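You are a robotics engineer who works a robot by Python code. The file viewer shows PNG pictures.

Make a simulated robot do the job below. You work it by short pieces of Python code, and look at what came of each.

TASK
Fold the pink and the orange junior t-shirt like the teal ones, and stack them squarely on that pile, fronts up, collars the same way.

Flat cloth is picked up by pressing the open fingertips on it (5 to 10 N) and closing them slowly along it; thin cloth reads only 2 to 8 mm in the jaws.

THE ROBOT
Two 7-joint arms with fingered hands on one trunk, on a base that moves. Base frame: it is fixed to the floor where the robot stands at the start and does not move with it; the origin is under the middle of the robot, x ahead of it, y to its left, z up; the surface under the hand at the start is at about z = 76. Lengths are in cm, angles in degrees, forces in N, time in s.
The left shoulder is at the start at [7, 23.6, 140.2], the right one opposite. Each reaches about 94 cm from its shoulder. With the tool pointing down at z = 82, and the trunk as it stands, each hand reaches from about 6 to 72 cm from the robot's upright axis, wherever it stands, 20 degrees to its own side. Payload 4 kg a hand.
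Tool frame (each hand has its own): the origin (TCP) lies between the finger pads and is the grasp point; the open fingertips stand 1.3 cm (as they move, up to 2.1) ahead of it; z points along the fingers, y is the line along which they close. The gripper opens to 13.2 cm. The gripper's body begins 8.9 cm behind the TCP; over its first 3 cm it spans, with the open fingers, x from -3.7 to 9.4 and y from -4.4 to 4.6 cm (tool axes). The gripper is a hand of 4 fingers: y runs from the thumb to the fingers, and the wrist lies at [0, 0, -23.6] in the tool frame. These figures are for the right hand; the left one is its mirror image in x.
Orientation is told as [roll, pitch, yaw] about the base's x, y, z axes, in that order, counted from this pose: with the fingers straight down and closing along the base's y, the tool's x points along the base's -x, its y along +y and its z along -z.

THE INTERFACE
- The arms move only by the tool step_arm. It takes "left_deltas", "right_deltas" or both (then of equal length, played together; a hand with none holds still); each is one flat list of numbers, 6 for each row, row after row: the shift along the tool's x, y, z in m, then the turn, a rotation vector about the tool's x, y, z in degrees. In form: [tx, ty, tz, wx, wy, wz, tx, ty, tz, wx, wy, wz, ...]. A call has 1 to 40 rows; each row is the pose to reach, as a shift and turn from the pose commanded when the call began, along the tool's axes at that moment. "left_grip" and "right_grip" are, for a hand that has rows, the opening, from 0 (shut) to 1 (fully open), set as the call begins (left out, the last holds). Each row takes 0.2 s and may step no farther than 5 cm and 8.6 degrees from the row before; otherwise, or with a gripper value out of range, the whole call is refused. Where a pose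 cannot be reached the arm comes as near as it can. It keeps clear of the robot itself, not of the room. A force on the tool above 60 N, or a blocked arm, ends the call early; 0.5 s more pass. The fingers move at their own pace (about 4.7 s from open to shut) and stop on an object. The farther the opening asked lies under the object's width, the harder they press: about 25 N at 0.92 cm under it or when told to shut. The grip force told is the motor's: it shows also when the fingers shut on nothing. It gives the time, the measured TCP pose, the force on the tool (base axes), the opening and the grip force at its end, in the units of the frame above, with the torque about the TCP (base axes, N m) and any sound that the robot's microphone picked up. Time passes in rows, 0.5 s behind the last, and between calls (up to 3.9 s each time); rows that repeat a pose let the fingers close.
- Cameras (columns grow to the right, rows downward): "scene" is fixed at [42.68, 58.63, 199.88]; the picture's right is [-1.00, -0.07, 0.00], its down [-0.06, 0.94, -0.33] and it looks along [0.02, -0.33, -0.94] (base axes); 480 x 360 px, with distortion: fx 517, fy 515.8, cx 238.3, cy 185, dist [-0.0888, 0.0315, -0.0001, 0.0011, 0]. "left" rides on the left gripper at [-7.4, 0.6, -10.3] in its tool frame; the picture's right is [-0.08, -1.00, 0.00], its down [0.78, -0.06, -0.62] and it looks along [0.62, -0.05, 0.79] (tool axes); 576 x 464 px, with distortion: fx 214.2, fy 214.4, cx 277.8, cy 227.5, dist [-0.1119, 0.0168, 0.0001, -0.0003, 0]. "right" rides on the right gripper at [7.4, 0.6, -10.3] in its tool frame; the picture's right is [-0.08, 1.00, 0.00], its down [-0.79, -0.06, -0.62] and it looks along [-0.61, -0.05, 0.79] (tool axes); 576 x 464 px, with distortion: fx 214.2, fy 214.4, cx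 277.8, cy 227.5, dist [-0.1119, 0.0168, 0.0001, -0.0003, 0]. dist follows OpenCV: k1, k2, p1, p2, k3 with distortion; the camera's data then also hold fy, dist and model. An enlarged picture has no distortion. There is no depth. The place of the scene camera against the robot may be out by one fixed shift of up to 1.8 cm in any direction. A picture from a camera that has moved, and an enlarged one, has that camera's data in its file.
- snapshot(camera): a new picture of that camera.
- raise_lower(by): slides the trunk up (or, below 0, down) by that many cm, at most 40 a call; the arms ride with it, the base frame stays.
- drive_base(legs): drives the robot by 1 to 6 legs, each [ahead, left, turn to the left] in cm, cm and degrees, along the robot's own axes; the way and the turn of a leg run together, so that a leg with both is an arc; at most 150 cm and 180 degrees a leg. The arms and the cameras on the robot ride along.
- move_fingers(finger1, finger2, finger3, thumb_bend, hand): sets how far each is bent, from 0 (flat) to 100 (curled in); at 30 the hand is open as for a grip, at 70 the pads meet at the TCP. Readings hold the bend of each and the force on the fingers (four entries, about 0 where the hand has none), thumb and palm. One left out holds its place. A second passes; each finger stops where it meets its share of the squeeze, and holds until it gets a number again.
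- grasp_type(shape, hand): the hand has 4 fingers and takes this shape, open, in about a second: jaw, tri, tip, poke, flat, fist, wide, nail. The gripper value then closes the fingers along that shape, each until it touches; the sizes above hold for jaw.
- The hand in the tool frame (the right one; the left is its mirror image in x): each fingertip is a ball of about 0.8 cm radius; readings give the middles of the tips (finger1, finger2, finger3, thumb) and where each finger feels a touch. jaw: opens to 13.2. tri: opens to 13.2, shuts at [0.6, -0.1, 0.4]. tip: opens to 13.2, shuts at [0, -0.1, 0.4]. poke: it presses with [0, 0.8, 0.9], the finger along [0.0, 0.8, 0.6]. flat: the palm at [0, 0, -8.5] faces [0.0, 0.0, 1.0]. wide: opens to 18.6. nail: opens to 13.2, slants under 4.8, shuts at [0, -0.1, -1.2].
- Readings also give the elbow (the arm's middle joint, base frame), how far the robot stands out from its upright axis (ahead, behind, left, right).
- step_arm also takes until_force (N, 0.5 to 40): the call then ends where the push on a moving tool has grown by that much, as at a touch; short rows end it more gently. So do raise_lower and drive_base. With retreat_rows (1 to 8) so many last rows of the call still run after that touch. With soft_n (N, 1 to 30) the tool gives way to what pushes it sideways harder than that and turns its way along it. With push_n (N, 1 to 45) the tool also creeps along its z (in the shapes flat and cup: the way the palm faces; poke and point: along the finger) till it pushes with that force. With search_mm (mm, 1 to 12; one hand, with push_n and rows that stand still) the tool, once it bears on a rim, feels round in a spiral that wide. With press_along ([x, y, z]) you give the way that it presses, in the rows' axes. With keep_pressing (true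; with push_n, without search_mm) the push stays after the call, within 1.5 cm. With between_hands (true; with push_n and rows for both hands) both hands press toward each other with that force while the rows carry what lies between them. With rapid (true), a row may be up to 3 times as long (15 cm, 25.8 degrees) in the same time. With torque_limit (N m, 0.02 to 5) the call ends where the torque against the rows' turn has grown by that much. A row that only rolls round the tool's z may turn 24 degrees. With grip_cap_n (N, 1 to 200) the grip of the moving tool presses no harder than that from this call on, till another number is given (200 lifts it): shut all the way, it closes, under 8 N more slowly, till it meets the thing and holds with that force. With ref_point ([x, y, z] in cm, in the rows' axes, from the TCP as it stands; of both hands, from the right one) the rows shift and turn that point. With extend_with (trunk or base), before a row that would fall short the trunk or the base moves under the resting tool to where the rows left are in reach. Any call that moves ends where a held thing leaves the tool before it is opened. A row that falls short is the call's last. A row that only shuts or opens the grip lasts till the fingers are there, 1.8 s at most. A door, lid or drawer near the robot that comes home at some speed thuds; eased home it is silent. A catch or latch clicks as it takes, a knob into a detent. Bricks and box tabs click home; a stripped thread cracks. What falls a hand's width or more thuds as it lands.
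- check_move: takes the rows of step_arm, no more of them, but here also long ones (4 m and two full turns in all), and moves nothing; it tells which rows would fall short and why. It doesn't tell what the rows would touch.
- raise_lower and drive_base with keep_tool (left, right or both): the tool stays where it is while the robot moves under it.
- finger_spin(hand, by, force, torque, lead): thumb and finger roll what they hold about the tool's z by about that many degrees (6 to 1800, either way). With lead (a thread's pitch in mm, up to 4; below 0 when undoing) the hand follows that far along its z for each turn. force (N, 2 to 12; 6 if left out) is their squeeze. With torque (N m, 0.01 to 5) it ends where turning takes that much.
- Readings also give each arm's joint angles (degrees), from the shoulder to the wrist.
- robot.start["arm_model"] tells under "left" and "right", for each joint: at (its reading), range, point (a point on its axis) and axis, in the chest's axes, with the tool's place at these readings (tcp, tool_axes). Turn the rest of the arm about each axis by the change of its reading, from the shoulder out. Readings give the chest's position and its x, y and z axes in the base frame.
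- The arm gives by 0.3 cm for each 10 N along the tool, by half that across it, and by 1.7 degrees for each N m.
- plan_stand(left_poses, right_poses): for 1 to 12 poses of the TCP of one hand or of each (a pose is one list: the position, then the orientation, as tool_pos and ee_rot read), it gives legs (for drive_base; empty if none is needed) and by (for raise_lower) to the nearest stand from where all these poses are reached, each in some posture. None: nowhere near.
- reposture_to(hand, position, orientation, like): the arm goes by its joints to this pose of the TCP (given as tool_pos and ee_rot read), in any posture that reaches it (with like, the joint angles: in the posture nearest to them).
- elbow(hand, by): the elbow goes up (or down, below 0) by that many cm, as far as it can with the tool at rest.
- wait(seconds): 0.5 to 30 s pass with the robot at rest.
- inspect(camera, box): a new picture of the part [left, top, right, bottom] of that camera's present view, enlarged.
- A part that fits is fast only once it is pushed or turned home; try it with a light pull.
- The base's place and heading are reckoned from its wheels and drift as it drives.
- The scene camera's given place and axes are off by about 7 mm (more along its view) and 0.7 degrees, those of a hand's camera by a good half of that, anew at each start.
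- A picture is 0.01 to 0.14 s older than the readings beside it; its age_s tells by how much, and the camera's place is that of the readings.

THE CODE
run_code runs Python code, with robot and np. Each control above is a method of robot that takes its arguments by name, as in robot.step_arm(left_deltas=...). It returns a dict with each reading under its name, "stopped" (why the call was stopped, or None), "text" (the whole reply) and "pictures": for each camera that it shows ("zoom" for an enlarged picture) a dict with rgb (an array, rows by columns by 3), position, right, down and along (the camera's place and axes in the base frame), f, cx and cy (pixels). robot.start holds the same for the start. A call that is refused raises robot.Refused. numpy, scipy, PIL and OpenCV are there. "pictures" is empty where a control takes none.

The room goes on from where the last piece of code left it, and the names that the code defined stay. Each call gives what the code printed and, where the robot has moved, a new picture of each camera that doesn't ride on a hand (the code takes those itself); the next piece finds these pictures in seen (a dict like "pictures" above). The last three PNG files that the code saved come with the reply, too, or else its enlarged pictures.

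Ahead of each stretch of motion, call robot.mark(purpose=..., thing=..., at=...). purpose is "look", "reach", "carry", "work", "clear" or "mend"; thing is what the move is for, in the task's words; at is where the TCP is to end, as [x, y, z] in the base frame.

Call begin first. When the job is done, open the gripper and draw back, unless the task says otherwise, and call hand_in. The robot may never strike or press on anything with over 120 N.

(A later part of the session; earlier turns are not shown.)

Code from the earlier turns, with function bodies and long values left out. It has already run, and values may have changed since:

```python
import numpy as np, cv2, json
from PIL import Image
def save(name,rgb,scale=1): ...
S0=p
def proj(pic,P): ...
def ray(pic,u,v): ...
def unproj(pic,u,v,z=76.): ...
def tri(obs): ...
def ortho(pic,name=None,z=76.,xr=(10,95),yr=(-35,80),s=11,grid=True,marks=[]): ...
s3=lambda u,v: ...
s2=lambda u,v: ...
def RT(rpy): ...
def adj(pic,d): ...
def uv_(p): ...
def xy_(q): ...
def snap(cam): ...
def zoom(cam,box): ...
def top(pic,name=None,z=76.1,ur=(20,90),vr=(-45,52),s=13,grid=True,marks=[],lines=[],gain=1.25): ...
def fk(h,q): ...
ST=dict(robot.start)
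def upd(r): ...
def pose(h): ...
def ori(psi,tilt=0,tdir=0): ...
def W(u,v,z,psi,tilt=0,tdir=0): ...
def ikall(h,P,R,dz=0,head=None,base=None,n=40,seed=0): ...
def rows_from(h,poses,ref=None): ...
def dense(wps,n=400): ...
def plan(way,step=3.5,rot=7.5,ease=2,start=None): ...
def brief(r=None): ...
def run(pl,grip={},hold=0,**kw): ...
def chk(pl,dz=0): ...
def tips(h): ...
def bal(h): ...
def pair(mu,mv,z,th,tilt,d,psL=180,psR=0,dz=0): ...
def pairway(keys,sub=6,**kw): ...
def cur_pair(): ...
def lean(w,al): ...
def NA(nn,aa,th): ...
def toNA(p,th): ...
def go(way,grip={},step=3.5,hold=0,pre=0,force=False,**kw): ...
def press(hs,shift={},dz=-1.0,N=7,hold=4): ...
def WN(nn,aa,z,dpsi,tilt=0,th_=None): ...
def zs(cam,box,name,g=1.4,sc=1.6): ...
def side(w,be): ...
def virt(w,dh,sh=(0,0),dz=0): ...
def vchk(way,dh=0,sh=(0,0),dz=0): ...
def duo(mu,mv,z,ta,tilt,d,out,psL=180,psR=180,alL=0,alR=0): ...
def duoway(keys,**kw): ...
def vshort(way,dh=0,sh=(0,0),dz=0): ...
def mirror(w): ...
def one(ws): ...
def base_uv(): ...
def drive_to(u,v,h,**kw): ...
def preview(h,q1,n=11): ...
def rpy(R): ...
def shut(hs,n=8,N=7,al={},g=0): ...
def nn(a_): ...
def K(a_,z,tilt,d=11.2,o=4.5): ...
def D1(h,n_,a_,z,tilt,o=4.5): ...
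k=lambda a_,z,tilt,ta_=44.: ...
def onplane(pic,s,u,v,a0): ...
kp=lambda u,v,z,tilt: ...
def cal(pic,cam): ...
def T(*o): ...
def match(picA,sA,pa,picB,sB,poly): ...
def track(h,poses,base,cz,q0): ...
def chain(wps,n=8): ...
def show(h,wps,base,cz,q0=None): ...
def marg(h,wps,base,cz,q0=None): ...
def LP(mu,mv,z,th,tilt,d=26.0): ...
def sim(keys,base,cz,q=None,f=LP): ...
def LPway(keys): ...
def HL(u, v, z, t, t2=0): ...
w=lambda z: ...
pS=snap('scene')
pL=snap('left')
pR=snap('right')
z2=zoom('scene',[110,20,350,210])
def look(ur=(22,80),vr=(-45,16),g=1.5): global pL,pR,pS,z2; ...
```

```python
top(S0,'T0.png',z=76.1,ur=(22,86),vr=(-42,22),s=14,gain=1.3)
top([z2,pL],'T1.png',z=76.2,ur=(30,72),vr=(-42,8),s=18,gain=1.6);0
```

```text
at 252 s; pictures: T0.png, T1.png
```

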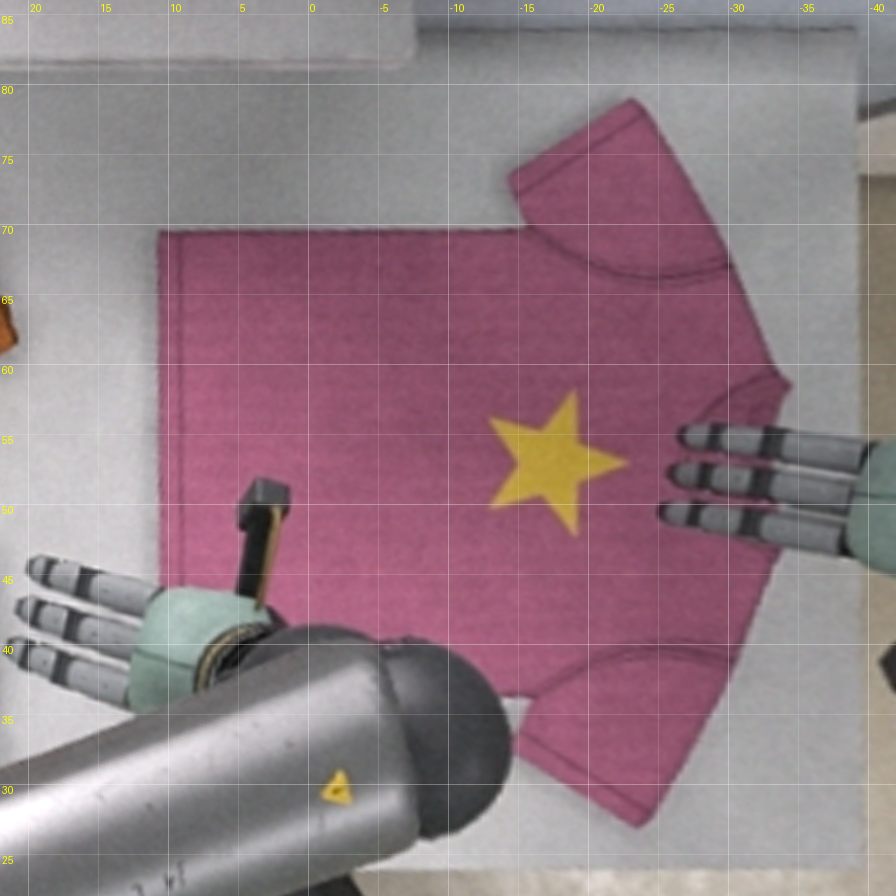

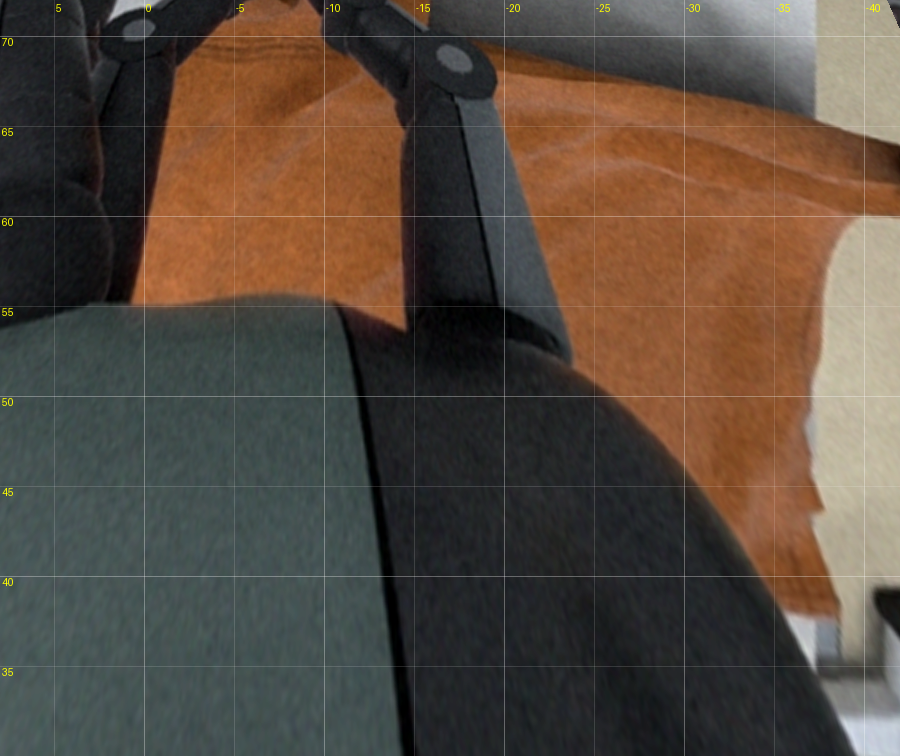

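```python
C=np.array([57.25,4.05]);TT=-4.2
def SP(n,a): t=np.radians(TT); return C+n*np.array([np.cos(t),np.sin(t)])+a*np.array([np.sin(t),-np.cos(t)])
def SN(p): t=np.radians(TT); d=np.array(p[:2])-C; return np.array([d@[np.cos(t),np.sin(t)],d@[np.sin(t),-np.cos(t)]]).round(1)
def SW(n,a,z,dpsi,tilt): return W(*SP(n,a),z,TT+dpsi,tilt,TT)
robot.mark(purpose='work',thing='orange t-shirt',at=list(xy_([*SP(-1,11.3),82])))
way=dict(left=[SW(15,11.3,87,88,24),SW(9,11.3,88.5,90,29),SW(3,11.3,86,90,34),SW(-1,11.3,82,90,38)],
 right=[SW(9.7,41,81,0,18),SW(8.3,41,81,0,25),SW(6.8,41,80.7,0,32),SW(5.8,41,80.2,0,37)])
r=go(way,step=2.0);look()
```

```text
left uvz [55.44 -7.25 81.9 ] psi 86 z-axis [ 0.62 -0.05 -0.78] F [0.3, -2.2, -1.9] w 0.0 gf 25.1 ff [0.1, 0.0, 0.1, 0.1, 0.0, 0.1] 
    q [84.4, 22.0, -126.6, 117.7, -79.3, -56.4, -54.7] elb [ 54.  10. 123.]
right uvz [ 59.99 -37.21  80.24] psi -4 z-axis [ 0.6  -0.04 -0.8 ] F [0.0, 0.2, 0.0] w 0.03 gf 24.4 ff [0.0, 0.0, 0.1, 0.1, 0.1, 0.0] 
    q [76.3, 28.8, -111.3, 90.8, -29.1, -34.2, 118.3] elb [ 23. -55. 119.]
t 256.2 stopped None base [4.79, -3.81, -8.5] chest z 127.9
at 257 s; pictures: scene, T.png, L.png, R.png
```

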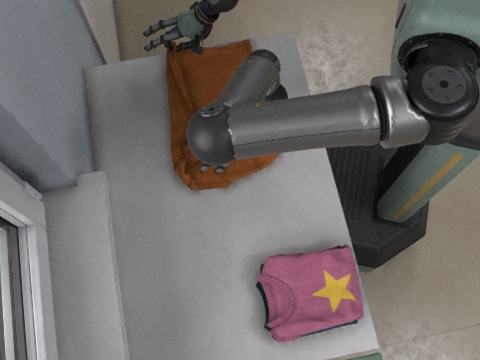

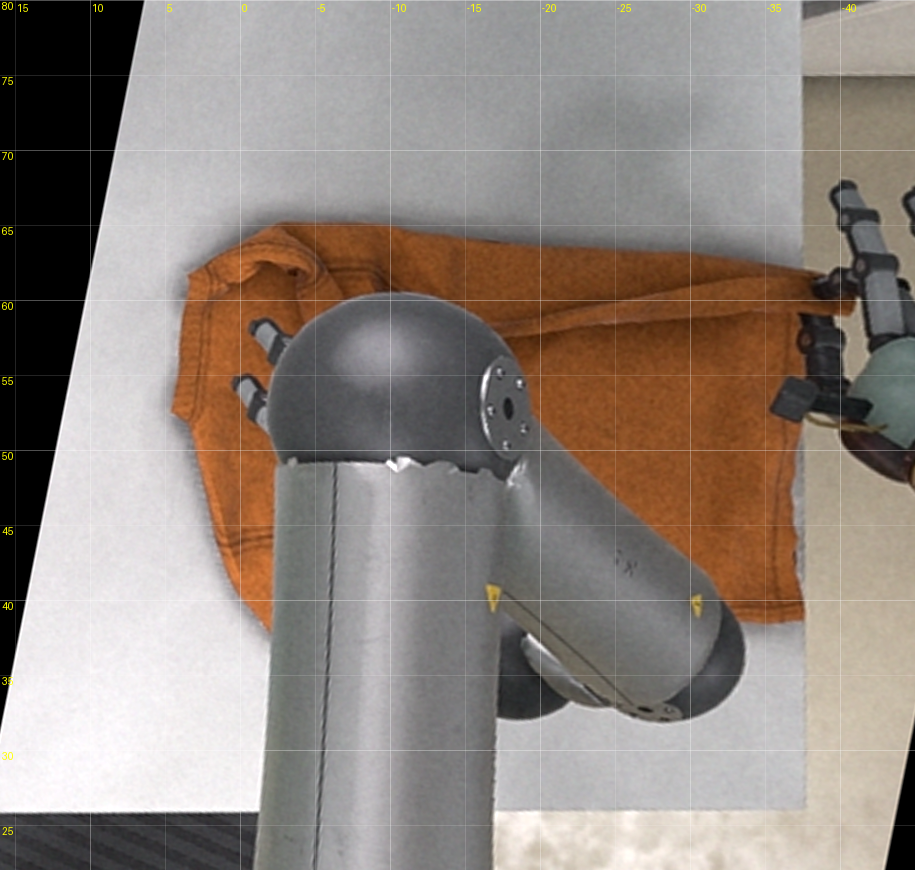

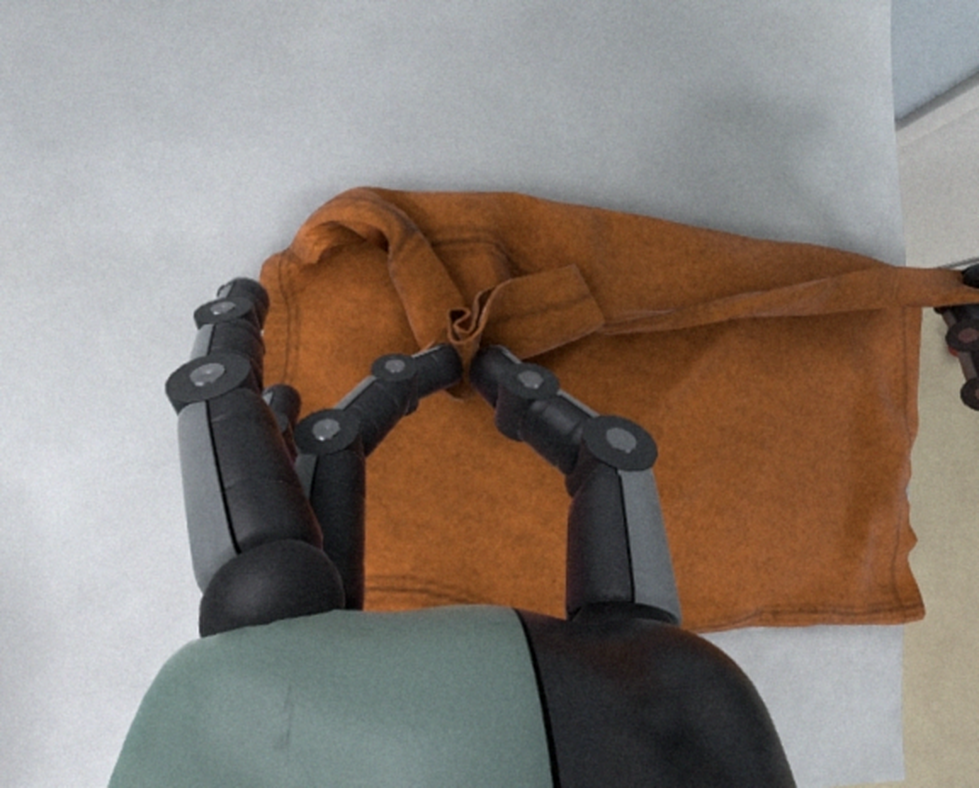

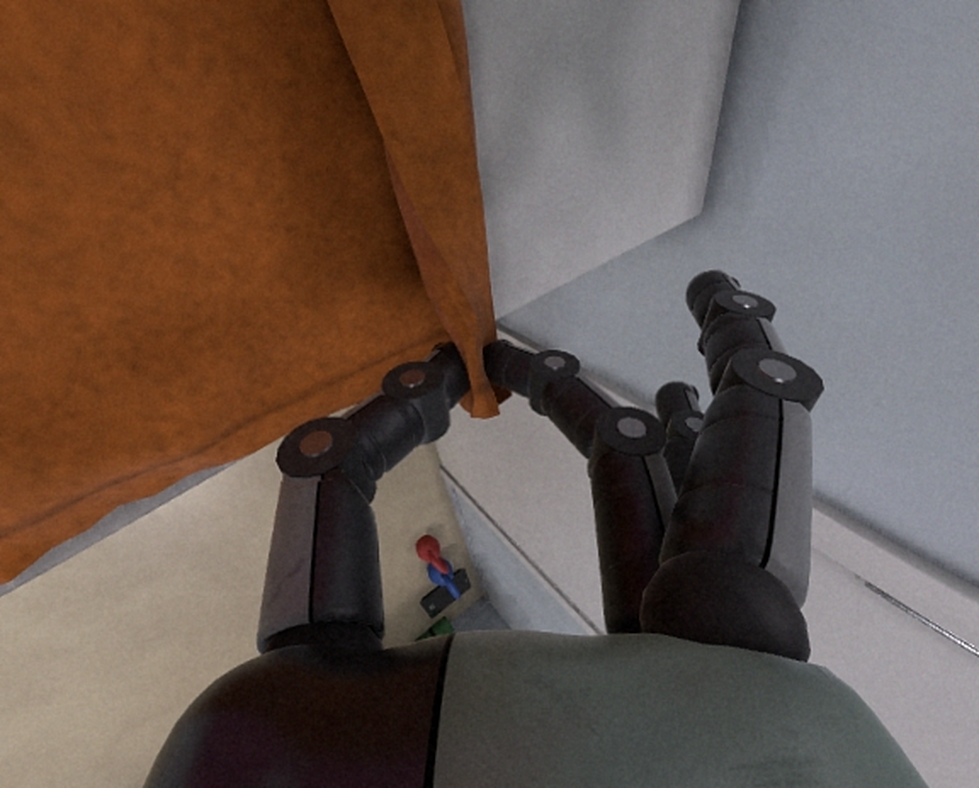

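```python
robot.mark(purpose='work',thing='orange t-shirt',at=list(xy_([*SP(-4,12.2),79.6])))
r=go(dict(left=[SW(-4,12.2,79.6,98,36)],right=[SW(5.2,41,79.1,0,34)]),step=1.6)
pL=snap('left');top(pL,'T1.png',z=76.8,ur=(44,70),vr=(-40,8),s=19,gain=1.6)
robot.mark(purpose='clear',thing='orange t-shirt',at=list(xy_([*SP(-6,12),83])))
r=go(dict(left=[SW(-6,12,83,98,22)],right=[SW(4.6,41,79.2,0,8)]),grip=dict(left=.22,right=.22),pre=4,step=1.6)
pS=snap('scene');pL=snap('left');pR=snap('right')
save('L.png',np.clip(pL['rgb']*1.5,0,255).astype(np.uint8),1.7);z1=zs('right',[190,90,390,250],'z1.png',2.0,1.6)
```

```text
left uvz [52.33 -7.8  79.61] psi 92 z-axis [ 0.58 -0.04 -0.81] F [0.1, -2.2, -1.8] w 0.03 gf 25.2 ff [0.1, 0.1, 0.0, 0.0, 0.1, 0.0] 
    q [82.6, 16.7, -129.1, 116.7, -79.6, -54.7, -41.1] elb [ 53.   7. 122.]
right uvz [ 59.5  -37.17  79.04] psi -4 z-axis [ 0.56 -0.04 -0.83] F [-0.2, 0.2, 0.2] w 0.03 gf 24.6 ff [0.0, 0.0, 0.0, 0.0, 0.0, 0.0] 
    q [75.7, 27.8, -110.8, 88.9, -32.0, -32.3, 119.3] elb [ 24. -54. 119.]
t 258.6 stopped None base [4.79, -3.81, -8.5] chest z 127.86
left uvz [50.43 -7.4  83.03] psi 93 z-axis [ 0.38 -0.03 -0.93] F [0.0, -1.2, -1.1] w 3.07 gf 0.1 ff [0.0, 0.0, 0.0, 0.0, 0.1, 0.0] 
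    q [89.2, 26.8, -122.3, 123.2, -72.3, -38.3, -55.9] elb [ 54.  13. 126.]
right uvz [ 58.76 -37.23  79.18] psi -4 z-axis [ 0.14 -0.01 -0.99] F [-0.1, 0.4, 0.0] w 2.99 gf 0.1 ff [0.0, 0.0, 0.1, 0.0, 0.1, 0.0] 
    q [79.4, 12.5, -106.3, 63.2, -62.1, -5.7, 122.1] elb [ 30. -47. 121.]
t 262.4 stopped None base [4.79, -3.81, -8.5] chest z 127.95
at 262 s; pictures: scene, T1.png, L.png, z1.png
```

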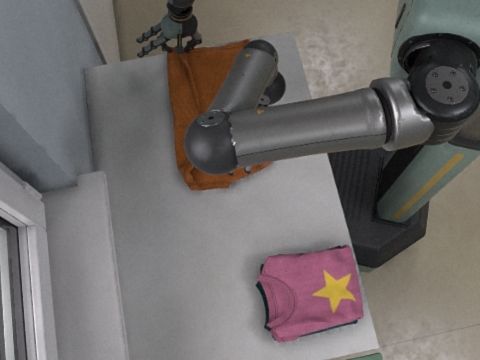

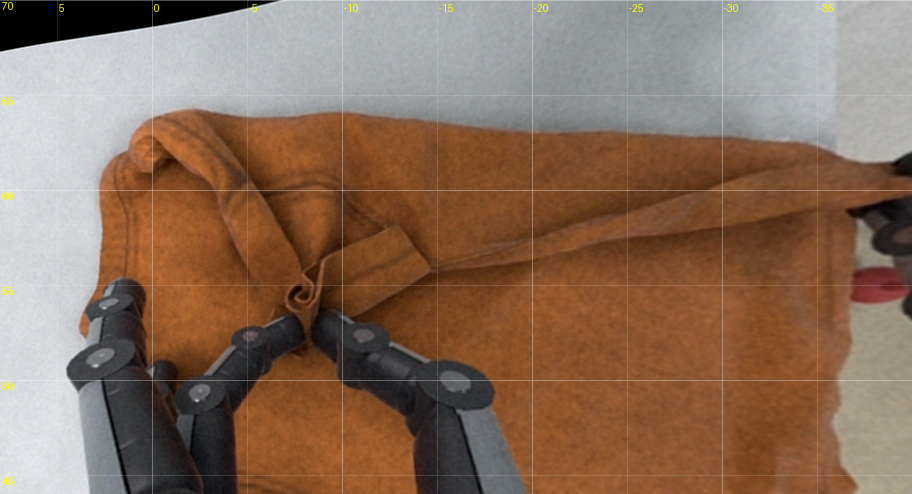

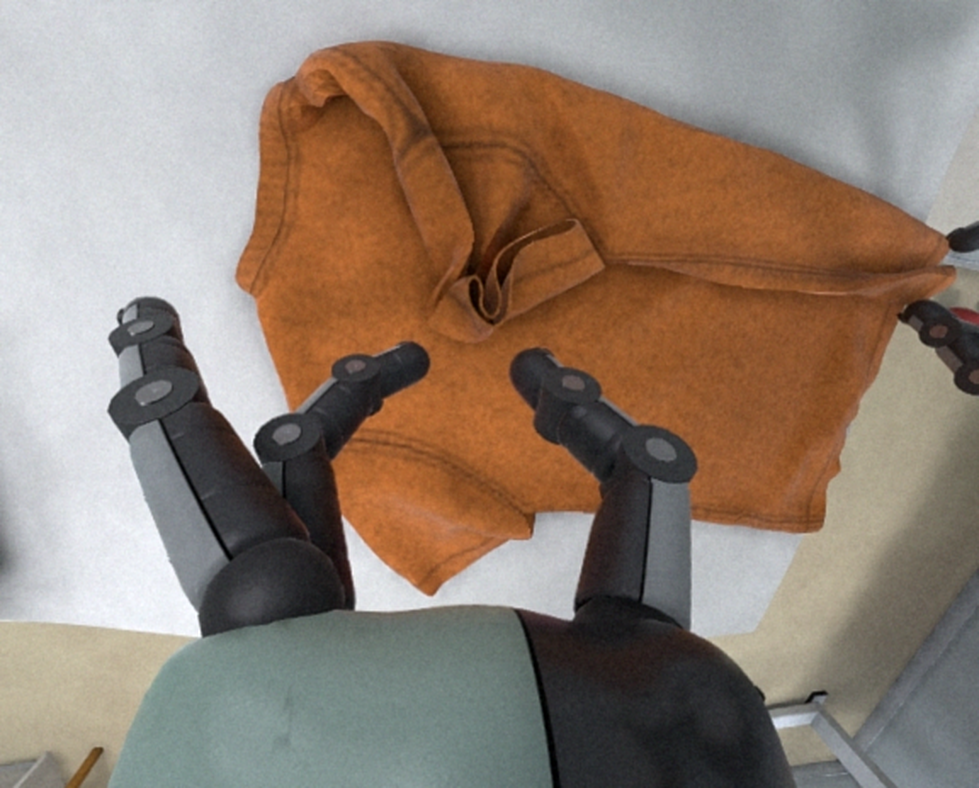

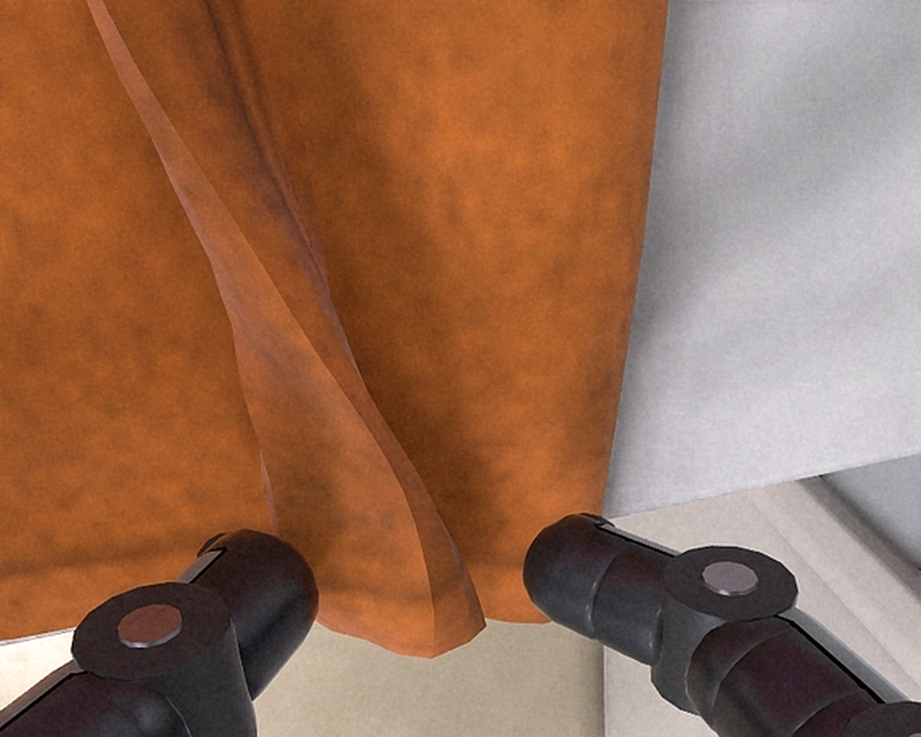

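```python
top(pL,'T1.png',z=77.0,ur=(28,70),vr=(-42,8),s=19,gain=1.6);z1=zs('left',[130,10,380,210],'z1.png',1.7,1.7);print(uv_(pL['position']));pL1=pL;zA=z1
```

```text
[53.51 -6.21 95.62]
at 262 s; pictures: T1.png, z1.png
```

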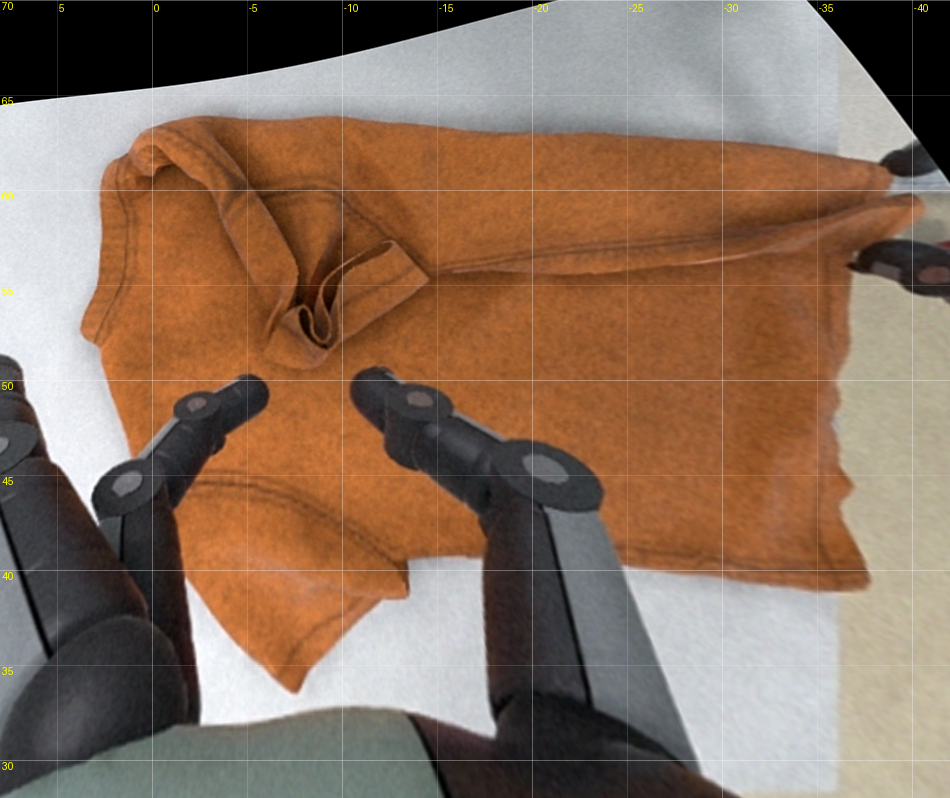

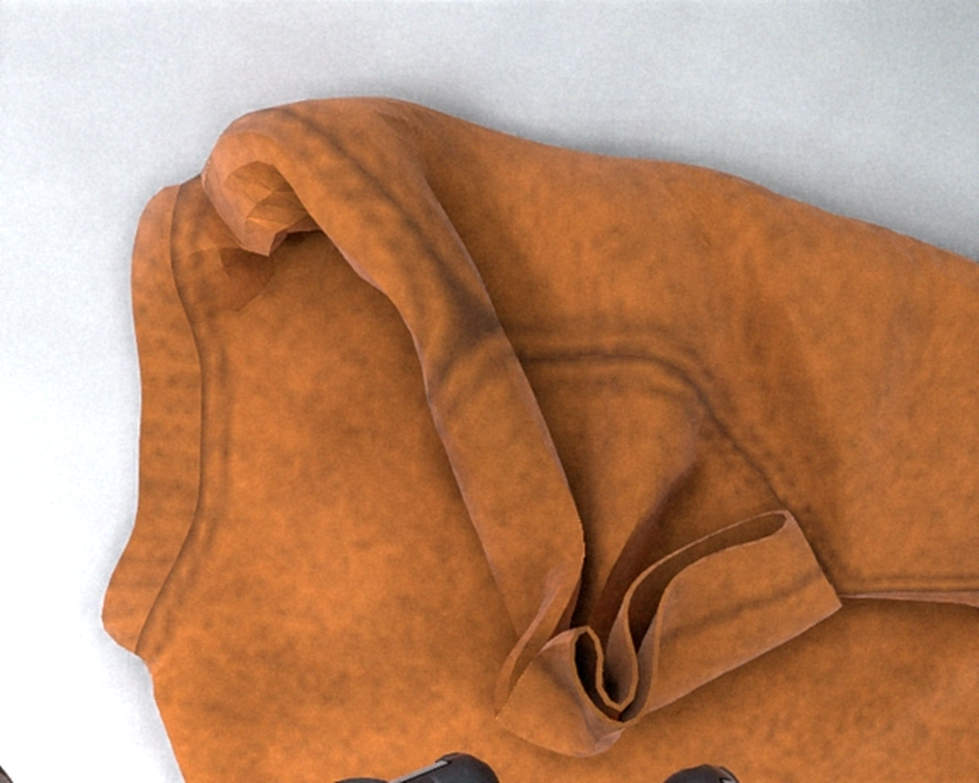

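```python
robot.mark(purpose='work',thing='orange t-shirt',at=list(xy_([59.6,-9,82])))
way=dict(left=[W(52.5,-7.7,84,105,18,0),W(55,-8.3,84.5,125,10,0),lean(W(58,-8.8,84,148),-5),lean(W(59.6,-9.1,82.5,158),-9)],
 right=[W(55.5,-37,78.8,-4,3,0),W(52.5,-36.6,79.2,-2,0,0),W(47,-36,85,70),W(40.8,-34.4,84,176)])
r=go(way,grip=dict(right=.2),step=3)
if r is not None:
    r=upd(robot.move_fingers(hand='left',finger1=65,finger2=65,finger3=65,thumb_bend=68));print(ST['left_fingertips'],tips('left'))
look();top(pL,'T1.png',z=77.3,ur=(44,70),vr=(-22,8),s=28,gain=1.6,marks=[t[:2] for t in tips('left')]);top(pR,'T2.png',z=76.5,ur=(30,68),vr=(-42,-10),s=24,gain=1.7,marks=[t[:2] for t in tips('right')])
top(z2,'T.png',z=76.3,ur=(22,80),vr=(-45,16),s=15,gain=1.5);0
```

```text
left uvz [59.55 -9.14 82.56] psi 158 z-axis [-0.15  0.06 -0.99] F [0.1, 0.4, 0.7] w 3.07 gf 0.1 ff [0.1, 0.0, 0.1, 0.1, 0.0, 0.0] 
    q [87.9, 27.5, -113.4, 82.2, -70.7, 8.8, -33.3] elb [ 54.  13. 125.]
right uvz [ 40.8  -34.41  83.97] psi 176 z-axis [ 0.    0.01 -1.  ] F [-0.2, 0.1, 0.1] w 2.42 gf 0.0 ff [0.0, 0.1, 0.1, 0.0, 0.1, 0.0] 
    q [97.4, 24.4, -123.9, 108.6, -58.4, -3.0, -27.9] elb [ 26. -54. 130.]
t 268.9 stopped None base [4.79, -3.81, -8.5] chest z 127.86
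[[-2.2, 5.79, 1.35], [-0.08, 1.59, 0.47], [2.28, 6.01, 1.05], [0.06, -1.32, 0.34]] [array([54.86, -4.87, 82.16]), array([58.05, -8.42, 82.35]), array([53.04, -8.97, 82.48]), array([60.69, -9.62, 82.01])]
at 270 s; pictures: scene, T1.png, T2.png, T.png
```

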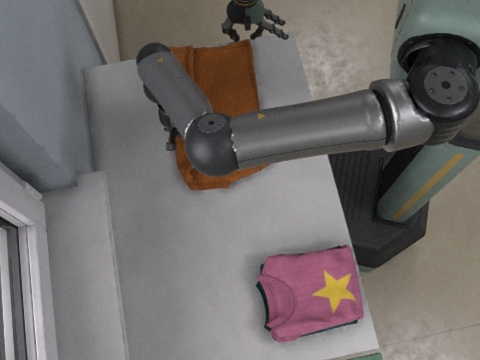

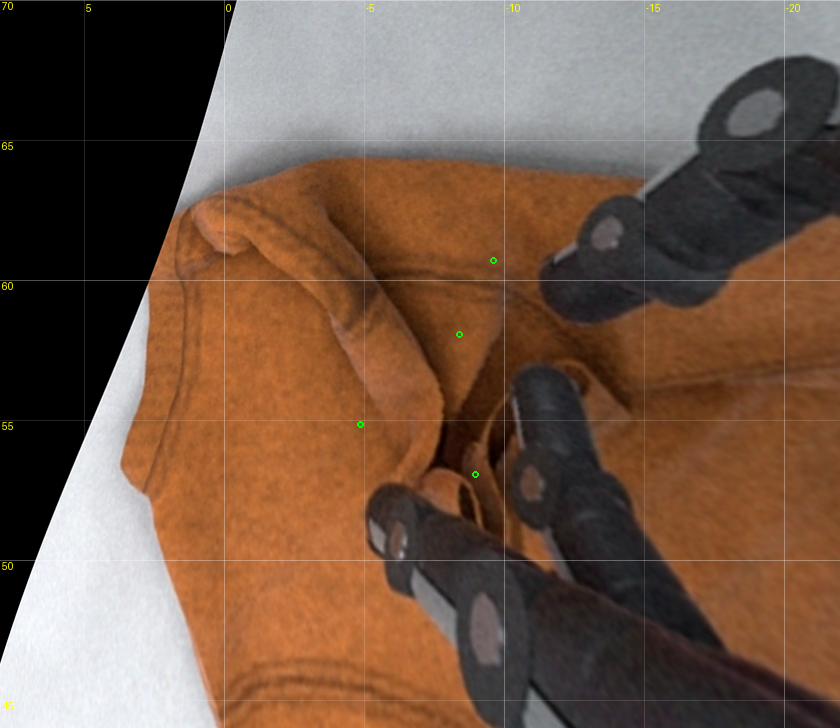

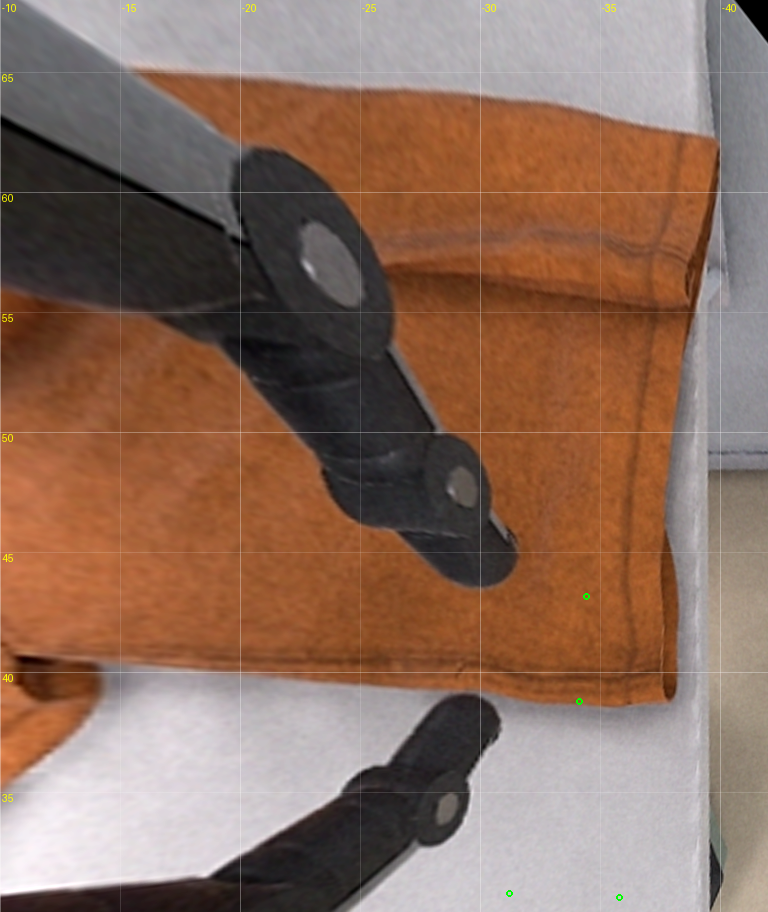

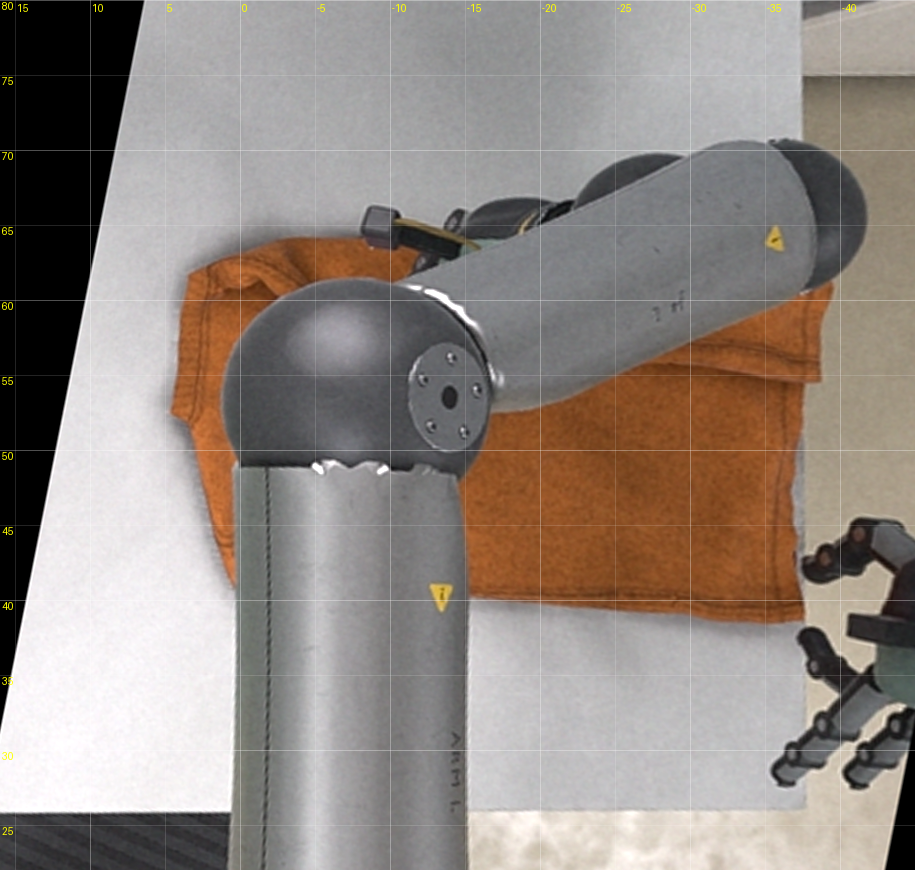

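```python
r=go(dict(left=[lean(W(59.7,-9.2,79.6,160),-13)]),step=1.5,hold=1)
print(ST['left_bend'],tips('left'))
r=press(['left'],dz=-1.7,N=4,hold=3);print(ST['left_bend'],tips('left'))
pL=snap('left');save('L.png',np.clip(pL['rgb']*1.5,0,255).astype(np.uint8),1.7)
```

```text
left uvz [59.7  -9.16 79.49] psi 160 z-axis [-0.21  0.07 -0.97] F [0.1, 0.7, 0.7] w 4.6 gf 0.1 ff [0.0, 0.0, 0.0, 0.1, 0.1, 0.1] 
    q [84.2, 24.0, -114.5, 73.2, -70.0, 12.8, -36.5] elb [ 54.  11. 123.]
right uvz [ 40.85 -34.32  84.01] psi 176 z-axis [ 0.  0. -1.] F [0.2, -0.1, -0.3] w 2.42 gf 0.0 ff [0.0, 0.1, 0.0, 0.1, 0.0, 0.0] 
    q [97.4, 24.3, -123.9, 108.6, -58.4, -3.0, -27.7] elb [ 26. -53. 130.]
t 271.6 stopped None base [4.79, -3.81, -8.5] chest z 127.86
[47.0, 65.0, 64.0, 68.0] [array([56.32, -5.54, 78.93]), array([58.17, -8.52, 79.39]), array([ 57.2 , -10.64,  79.28]), array([60.82, -9.64, 78.86])]
left z 77.9 F [-0.1, 0.4, 2.8] centre of press [ 2.81 -2.73]
[60.0, 65.0, 65.0, 68.0] [array([58.34, -6.36, 77.61]), array([58.22, -8.61, 77.79]), array([ 57.37, -10.81,  77.65]), array([60.77, -9.66, 77.32])]
at 273 s; pictures: scene, L.png
```

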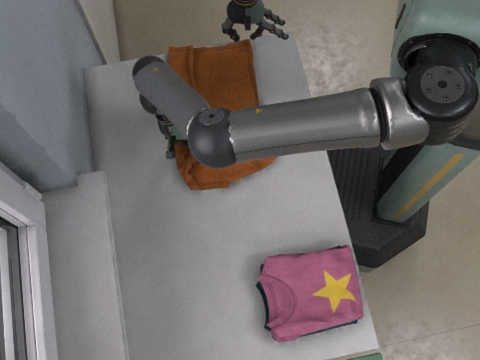

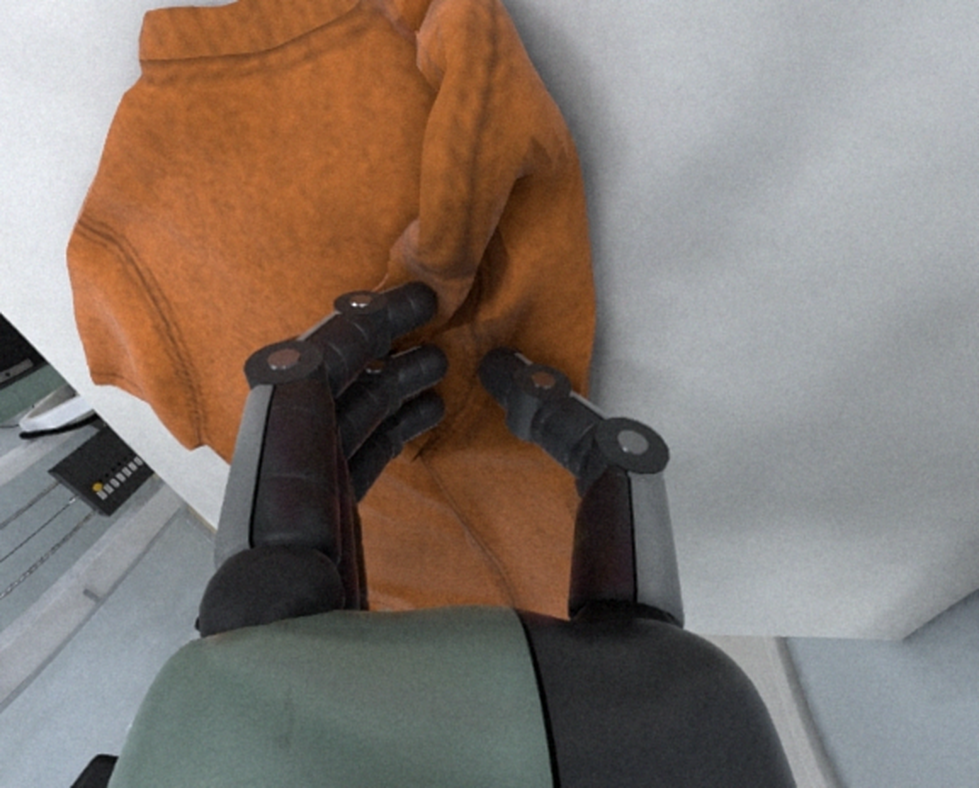

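```python
r=upd(robot.move_fingers(hand='left',finger1=30,finger2=30,finger3=30));print(ST['left_bend'],ST['left_contact_force'],tips('left'))
r=run(dict(left=[pose('left')]),hold=5);print(ST['left_bend'],ST['left_contact_force'],tips('left'))
pL=snap('left');save('L.png',np.clip(pL['rgb']*1.5,0,255).astype(np.uint8),1.7);top(pL,'T1.png',z=77.0,ur=(40,70),vr=(-22,8),s=26,gain=1.6,marks=[t[:2] for t in tips('left')]);0
```

```text
[38.0, 38.0, 38.0, 68.0] [-0.1, 0.3, 2.5] [array([54.94, -5.04, 78.49]), array([54.14, -7.11, 78.49]), array([53.3 , -9.38, 78.53]), array([60.77, -9.67, 77.31])]
[30.0, 30.0, 30.0, 68.0] [0.2, 0.4, 2.0] [array([53.79, -4.56, 78.98]), array([52.95, -6.77, 79.01]), array([52.1 , -8.91, 79.04]), array([60.78, -9.66, 77.29])]
at 276 s; pictures: scene, L.png, T1.png
```

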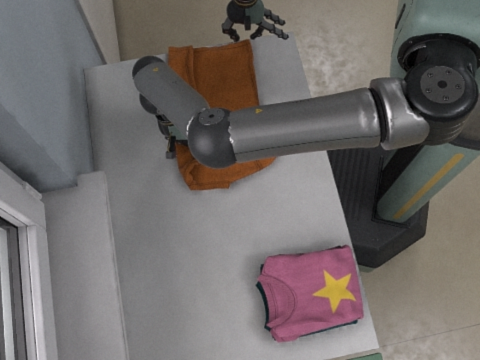

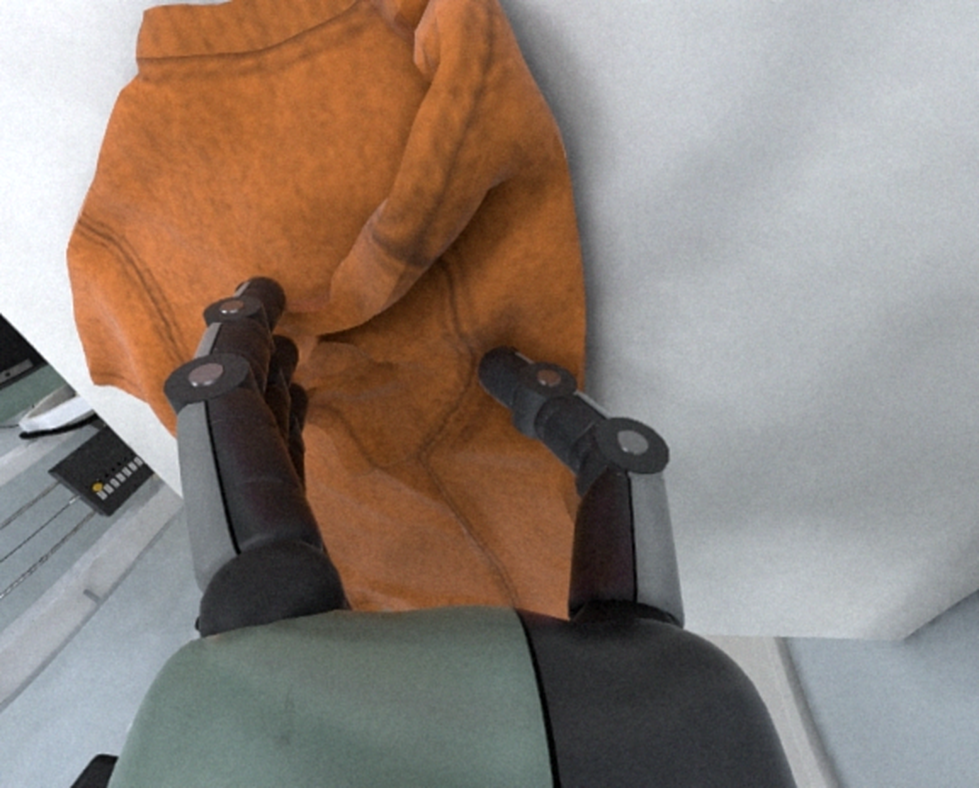

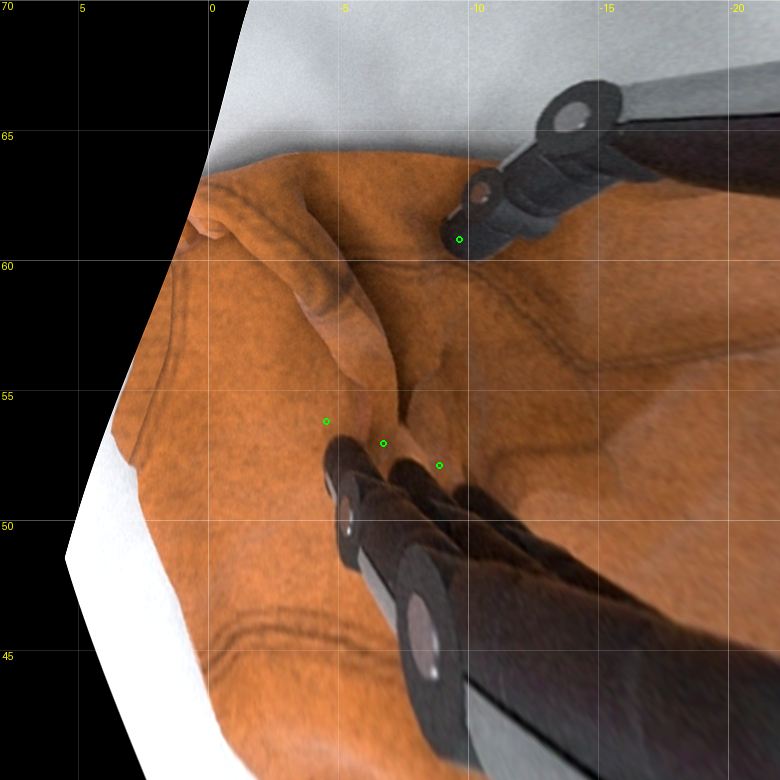

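```python
robot.mark(purpose='work',thing='orange t-shirt',at=list(xy_([57.3,-1.3,79])))
r=go(dict(left=[lean(W(59.5,-8.2,78.45,160),-12),lean(W(58.5,-5,78.4,160),-11),lean(W(57.3,-1.3,78.7,160),-10),lean(W(56,-0.3,82,163),-7)]),step=1.4)
pL=snap('left');top(pL,'T0.png',z=77.0,ur=(40,70),vr=(-22,10),s=26,gain=1.6)
robot.mark(purpose='reach',thing='orange t-shirt',at=list(xy_([36.3,-7.7,83])))
r=go(dict(left=[W(47,-3,87,190),W(36.3,-7.7,83.5,225)]),grip=dict(left=.2),step=3.5)
look();top(pL,'T1.png',z=76.3,ur=(26,56),vr=(-22,8),s=28,gain=1.6,marks=[t[:2] for t in tips('left')]);top(z2,'T.png',z=76.3,ur=(22,80),vr=(-45,16),s=15,gain=1.5);Image.open('T0.png').save('T00.png')
```

```text
left uvz [55.99 -0.26 81.99] psi 163 z-axis [-0.11  0.04 -0.99] F [0.0, 0.3, 0.3] w 7.31 gf 0.1 ff [0.0, 0.1, 0.0, 0.0, 0.1, 0.0] 
    q [87.0, 44.4, -113.0, 101.5, -69.1, -1.1, -27.4] elb [ 53.  23. 125.]
right uvz [ 40.87 -34.3   84.01] psi 176 z-axis [ 0.  0. -1.] F [-0.1, 0.2, -0.3] w 2.42 gf 0.1 ff [0.0, 0.0, 0.1, 0.0, 0.0, 0.0] 
    q [97.4, 24.3, -123.9, 108.5, -58.4, -3.0, -27.7] elb [ 26. -53. 130.]
t 278.7 stopped None base [4.79, -3.81, -8.5] chest z 127.87
left uvz [36.26 -7.78 83.53] psi -135 z-axis [-0. -0. -1.] F [-0.2, 0.0, -0.3] w 2.63 gf 0.0 ff [0.0, 0.0, 0.0, 0.0, 0.0, 0.0] 
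    q [85.3, 25.5, -114.9, 130.9, -71.6, -20.8, 81.6] elb [ 54.  12. 124.]
right uvz [ 40.84 -34.34  84.  ] psi 176 z-axis [ 0.  0. -1.] F [-0.3, 0.0, 0.0] w 2.42 gf 0.2 ff [0.2, 0.0, 0.0, 0.0, 0.0, 0.0] 
    q [97.3, 24.3, -123.9, 108.4, -58.3, -3.0, -27.8] elb [ 26. -53. 130.]
t 281.4 stopped None base [4.79, -3.81, -8.5] chest z 127.91
at 281 s; pictures: scene, T1.png, T.png, T00.png
```

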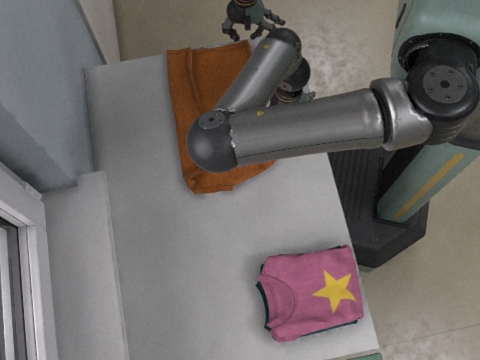

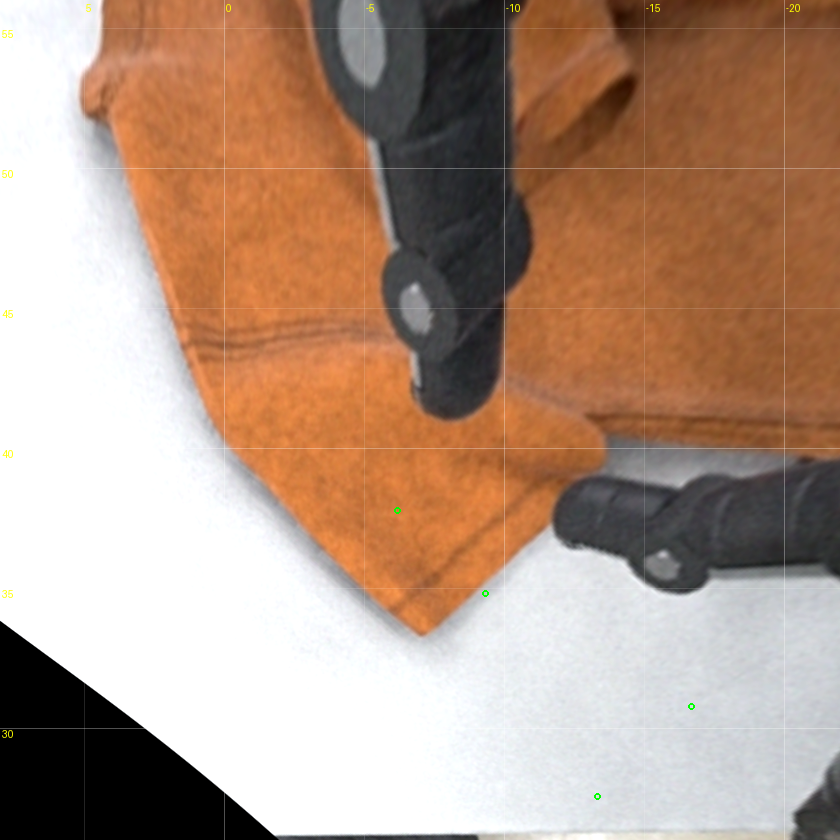

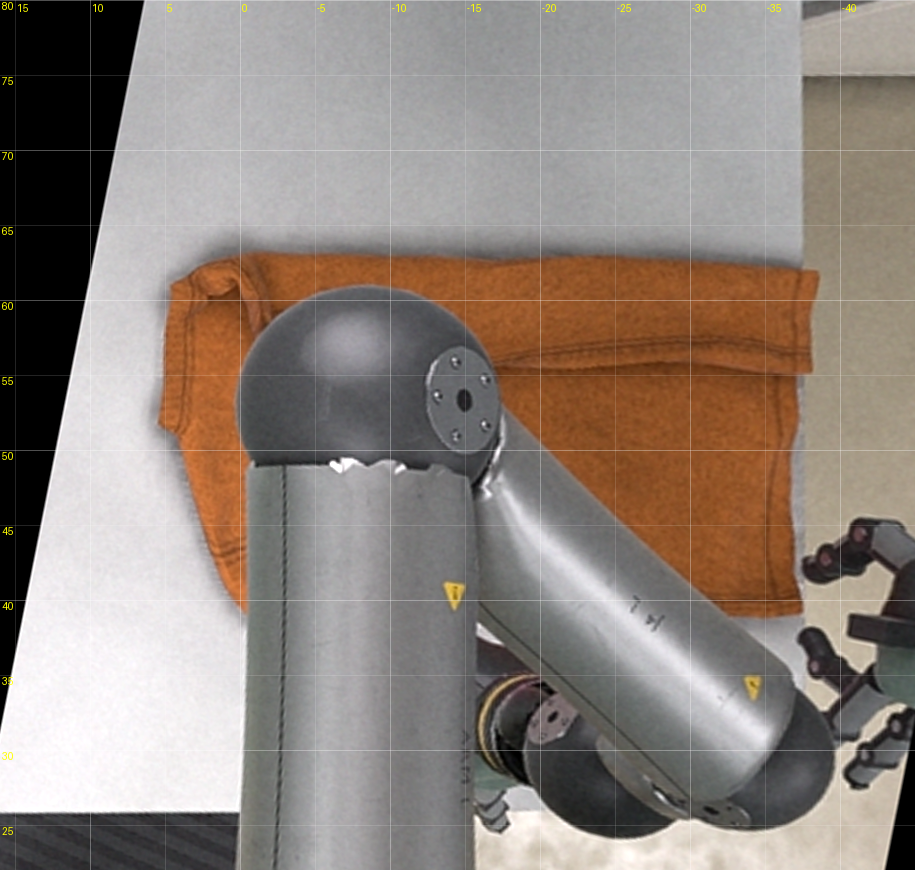

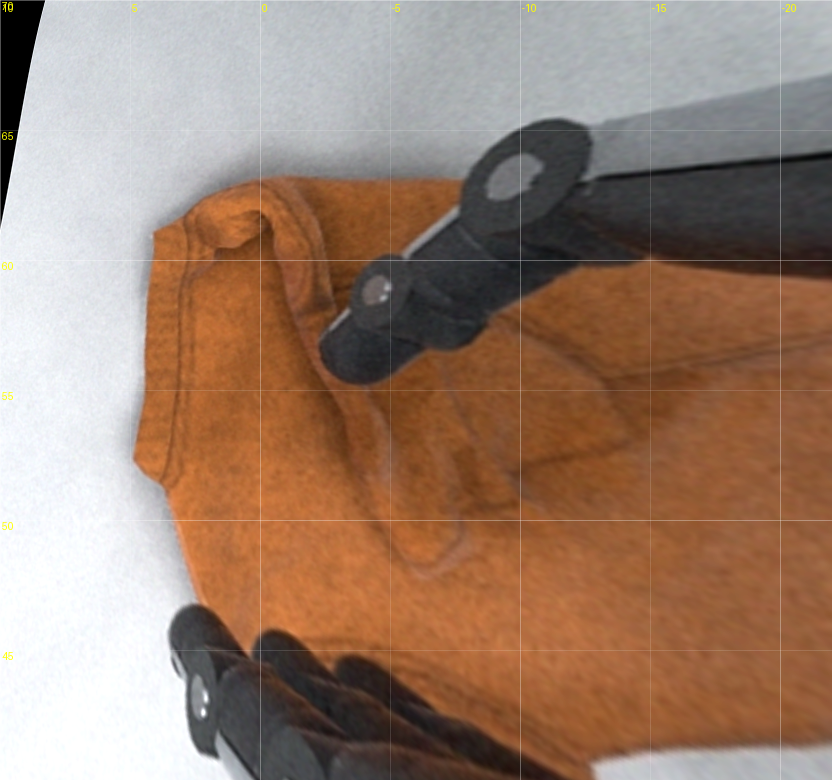

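```python
robot.mark(purpose='reach',thing='orange t-shirt',at=list(xy_([36.5,-7.5,77.4])))
r=go(dict(left=[lean(W(36.5,-7.5,79.2,225),.6)],right=[lean(W(41.2,-34.4,79.2,177),0)]),step=2.5)
r=press(['left','right'],dz=-1.6,N=6,hold=4);print(tips('left'),tips('right'))
z1=zs('left',[205,140,345,252],'z1.png',1.6,1.4);z3=zs('right',[215,140,355,252],'z3.png',1.8,1.4)
```

```text
left uvz [36.45 -7.49 79.24] psi -135 z-axis [ 0.01  0.   -1.  ] F [-0.4, -0.2, 0.0] w 2.63 gf 0.1 ff [0.1, 0.0, 0.0, 0.0, 0.1, 0.1] 
    q [80.1, 25.0, -117.8, 125.4, -68.5, -26.0, 76.3] elb [ 54.  12. 121.]
right uvz [ 41.24 -34.33  79.22] psi 177 z-axis [ 0.  0. -1.] F [-0.4, -0.1, 0.1] w 2.42 gf 0.1 ff [0.1, 0.0, 0.1, 0.0, 0.0, 0.0] 
    q [91.8, 22.2, -125.9, 102.7, -54.8, -6.0, -32.4] elb [ 27. -53. 127.]
t 282.6 stopped None base [4.79, -3.81, -8.5] chest z 127.92
left z 77.45 F [0.0, -0.2, 6.7] centre of press [0.56 0.67]
right z 77.38 F [0.0, -0.4, 4.8] centre of press [-0.02 -0.43]
[array([ 27.75, -13.15,  78.5 ]), array([35.11, -9.05, 76.95]), array([ 30.95, -16.53,  78.62]), array([38.12, -5.99, 77.13])] [array([ 31.02, -36.11,  78.43]), array([ 39.23, -34.27,  76.81]), array([ 31.06, -31.52,  78.6 ]), array([ 43.51, -34.46,  77.16])]
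at 284 s; pictures: scene, z1.png, z3.png
```

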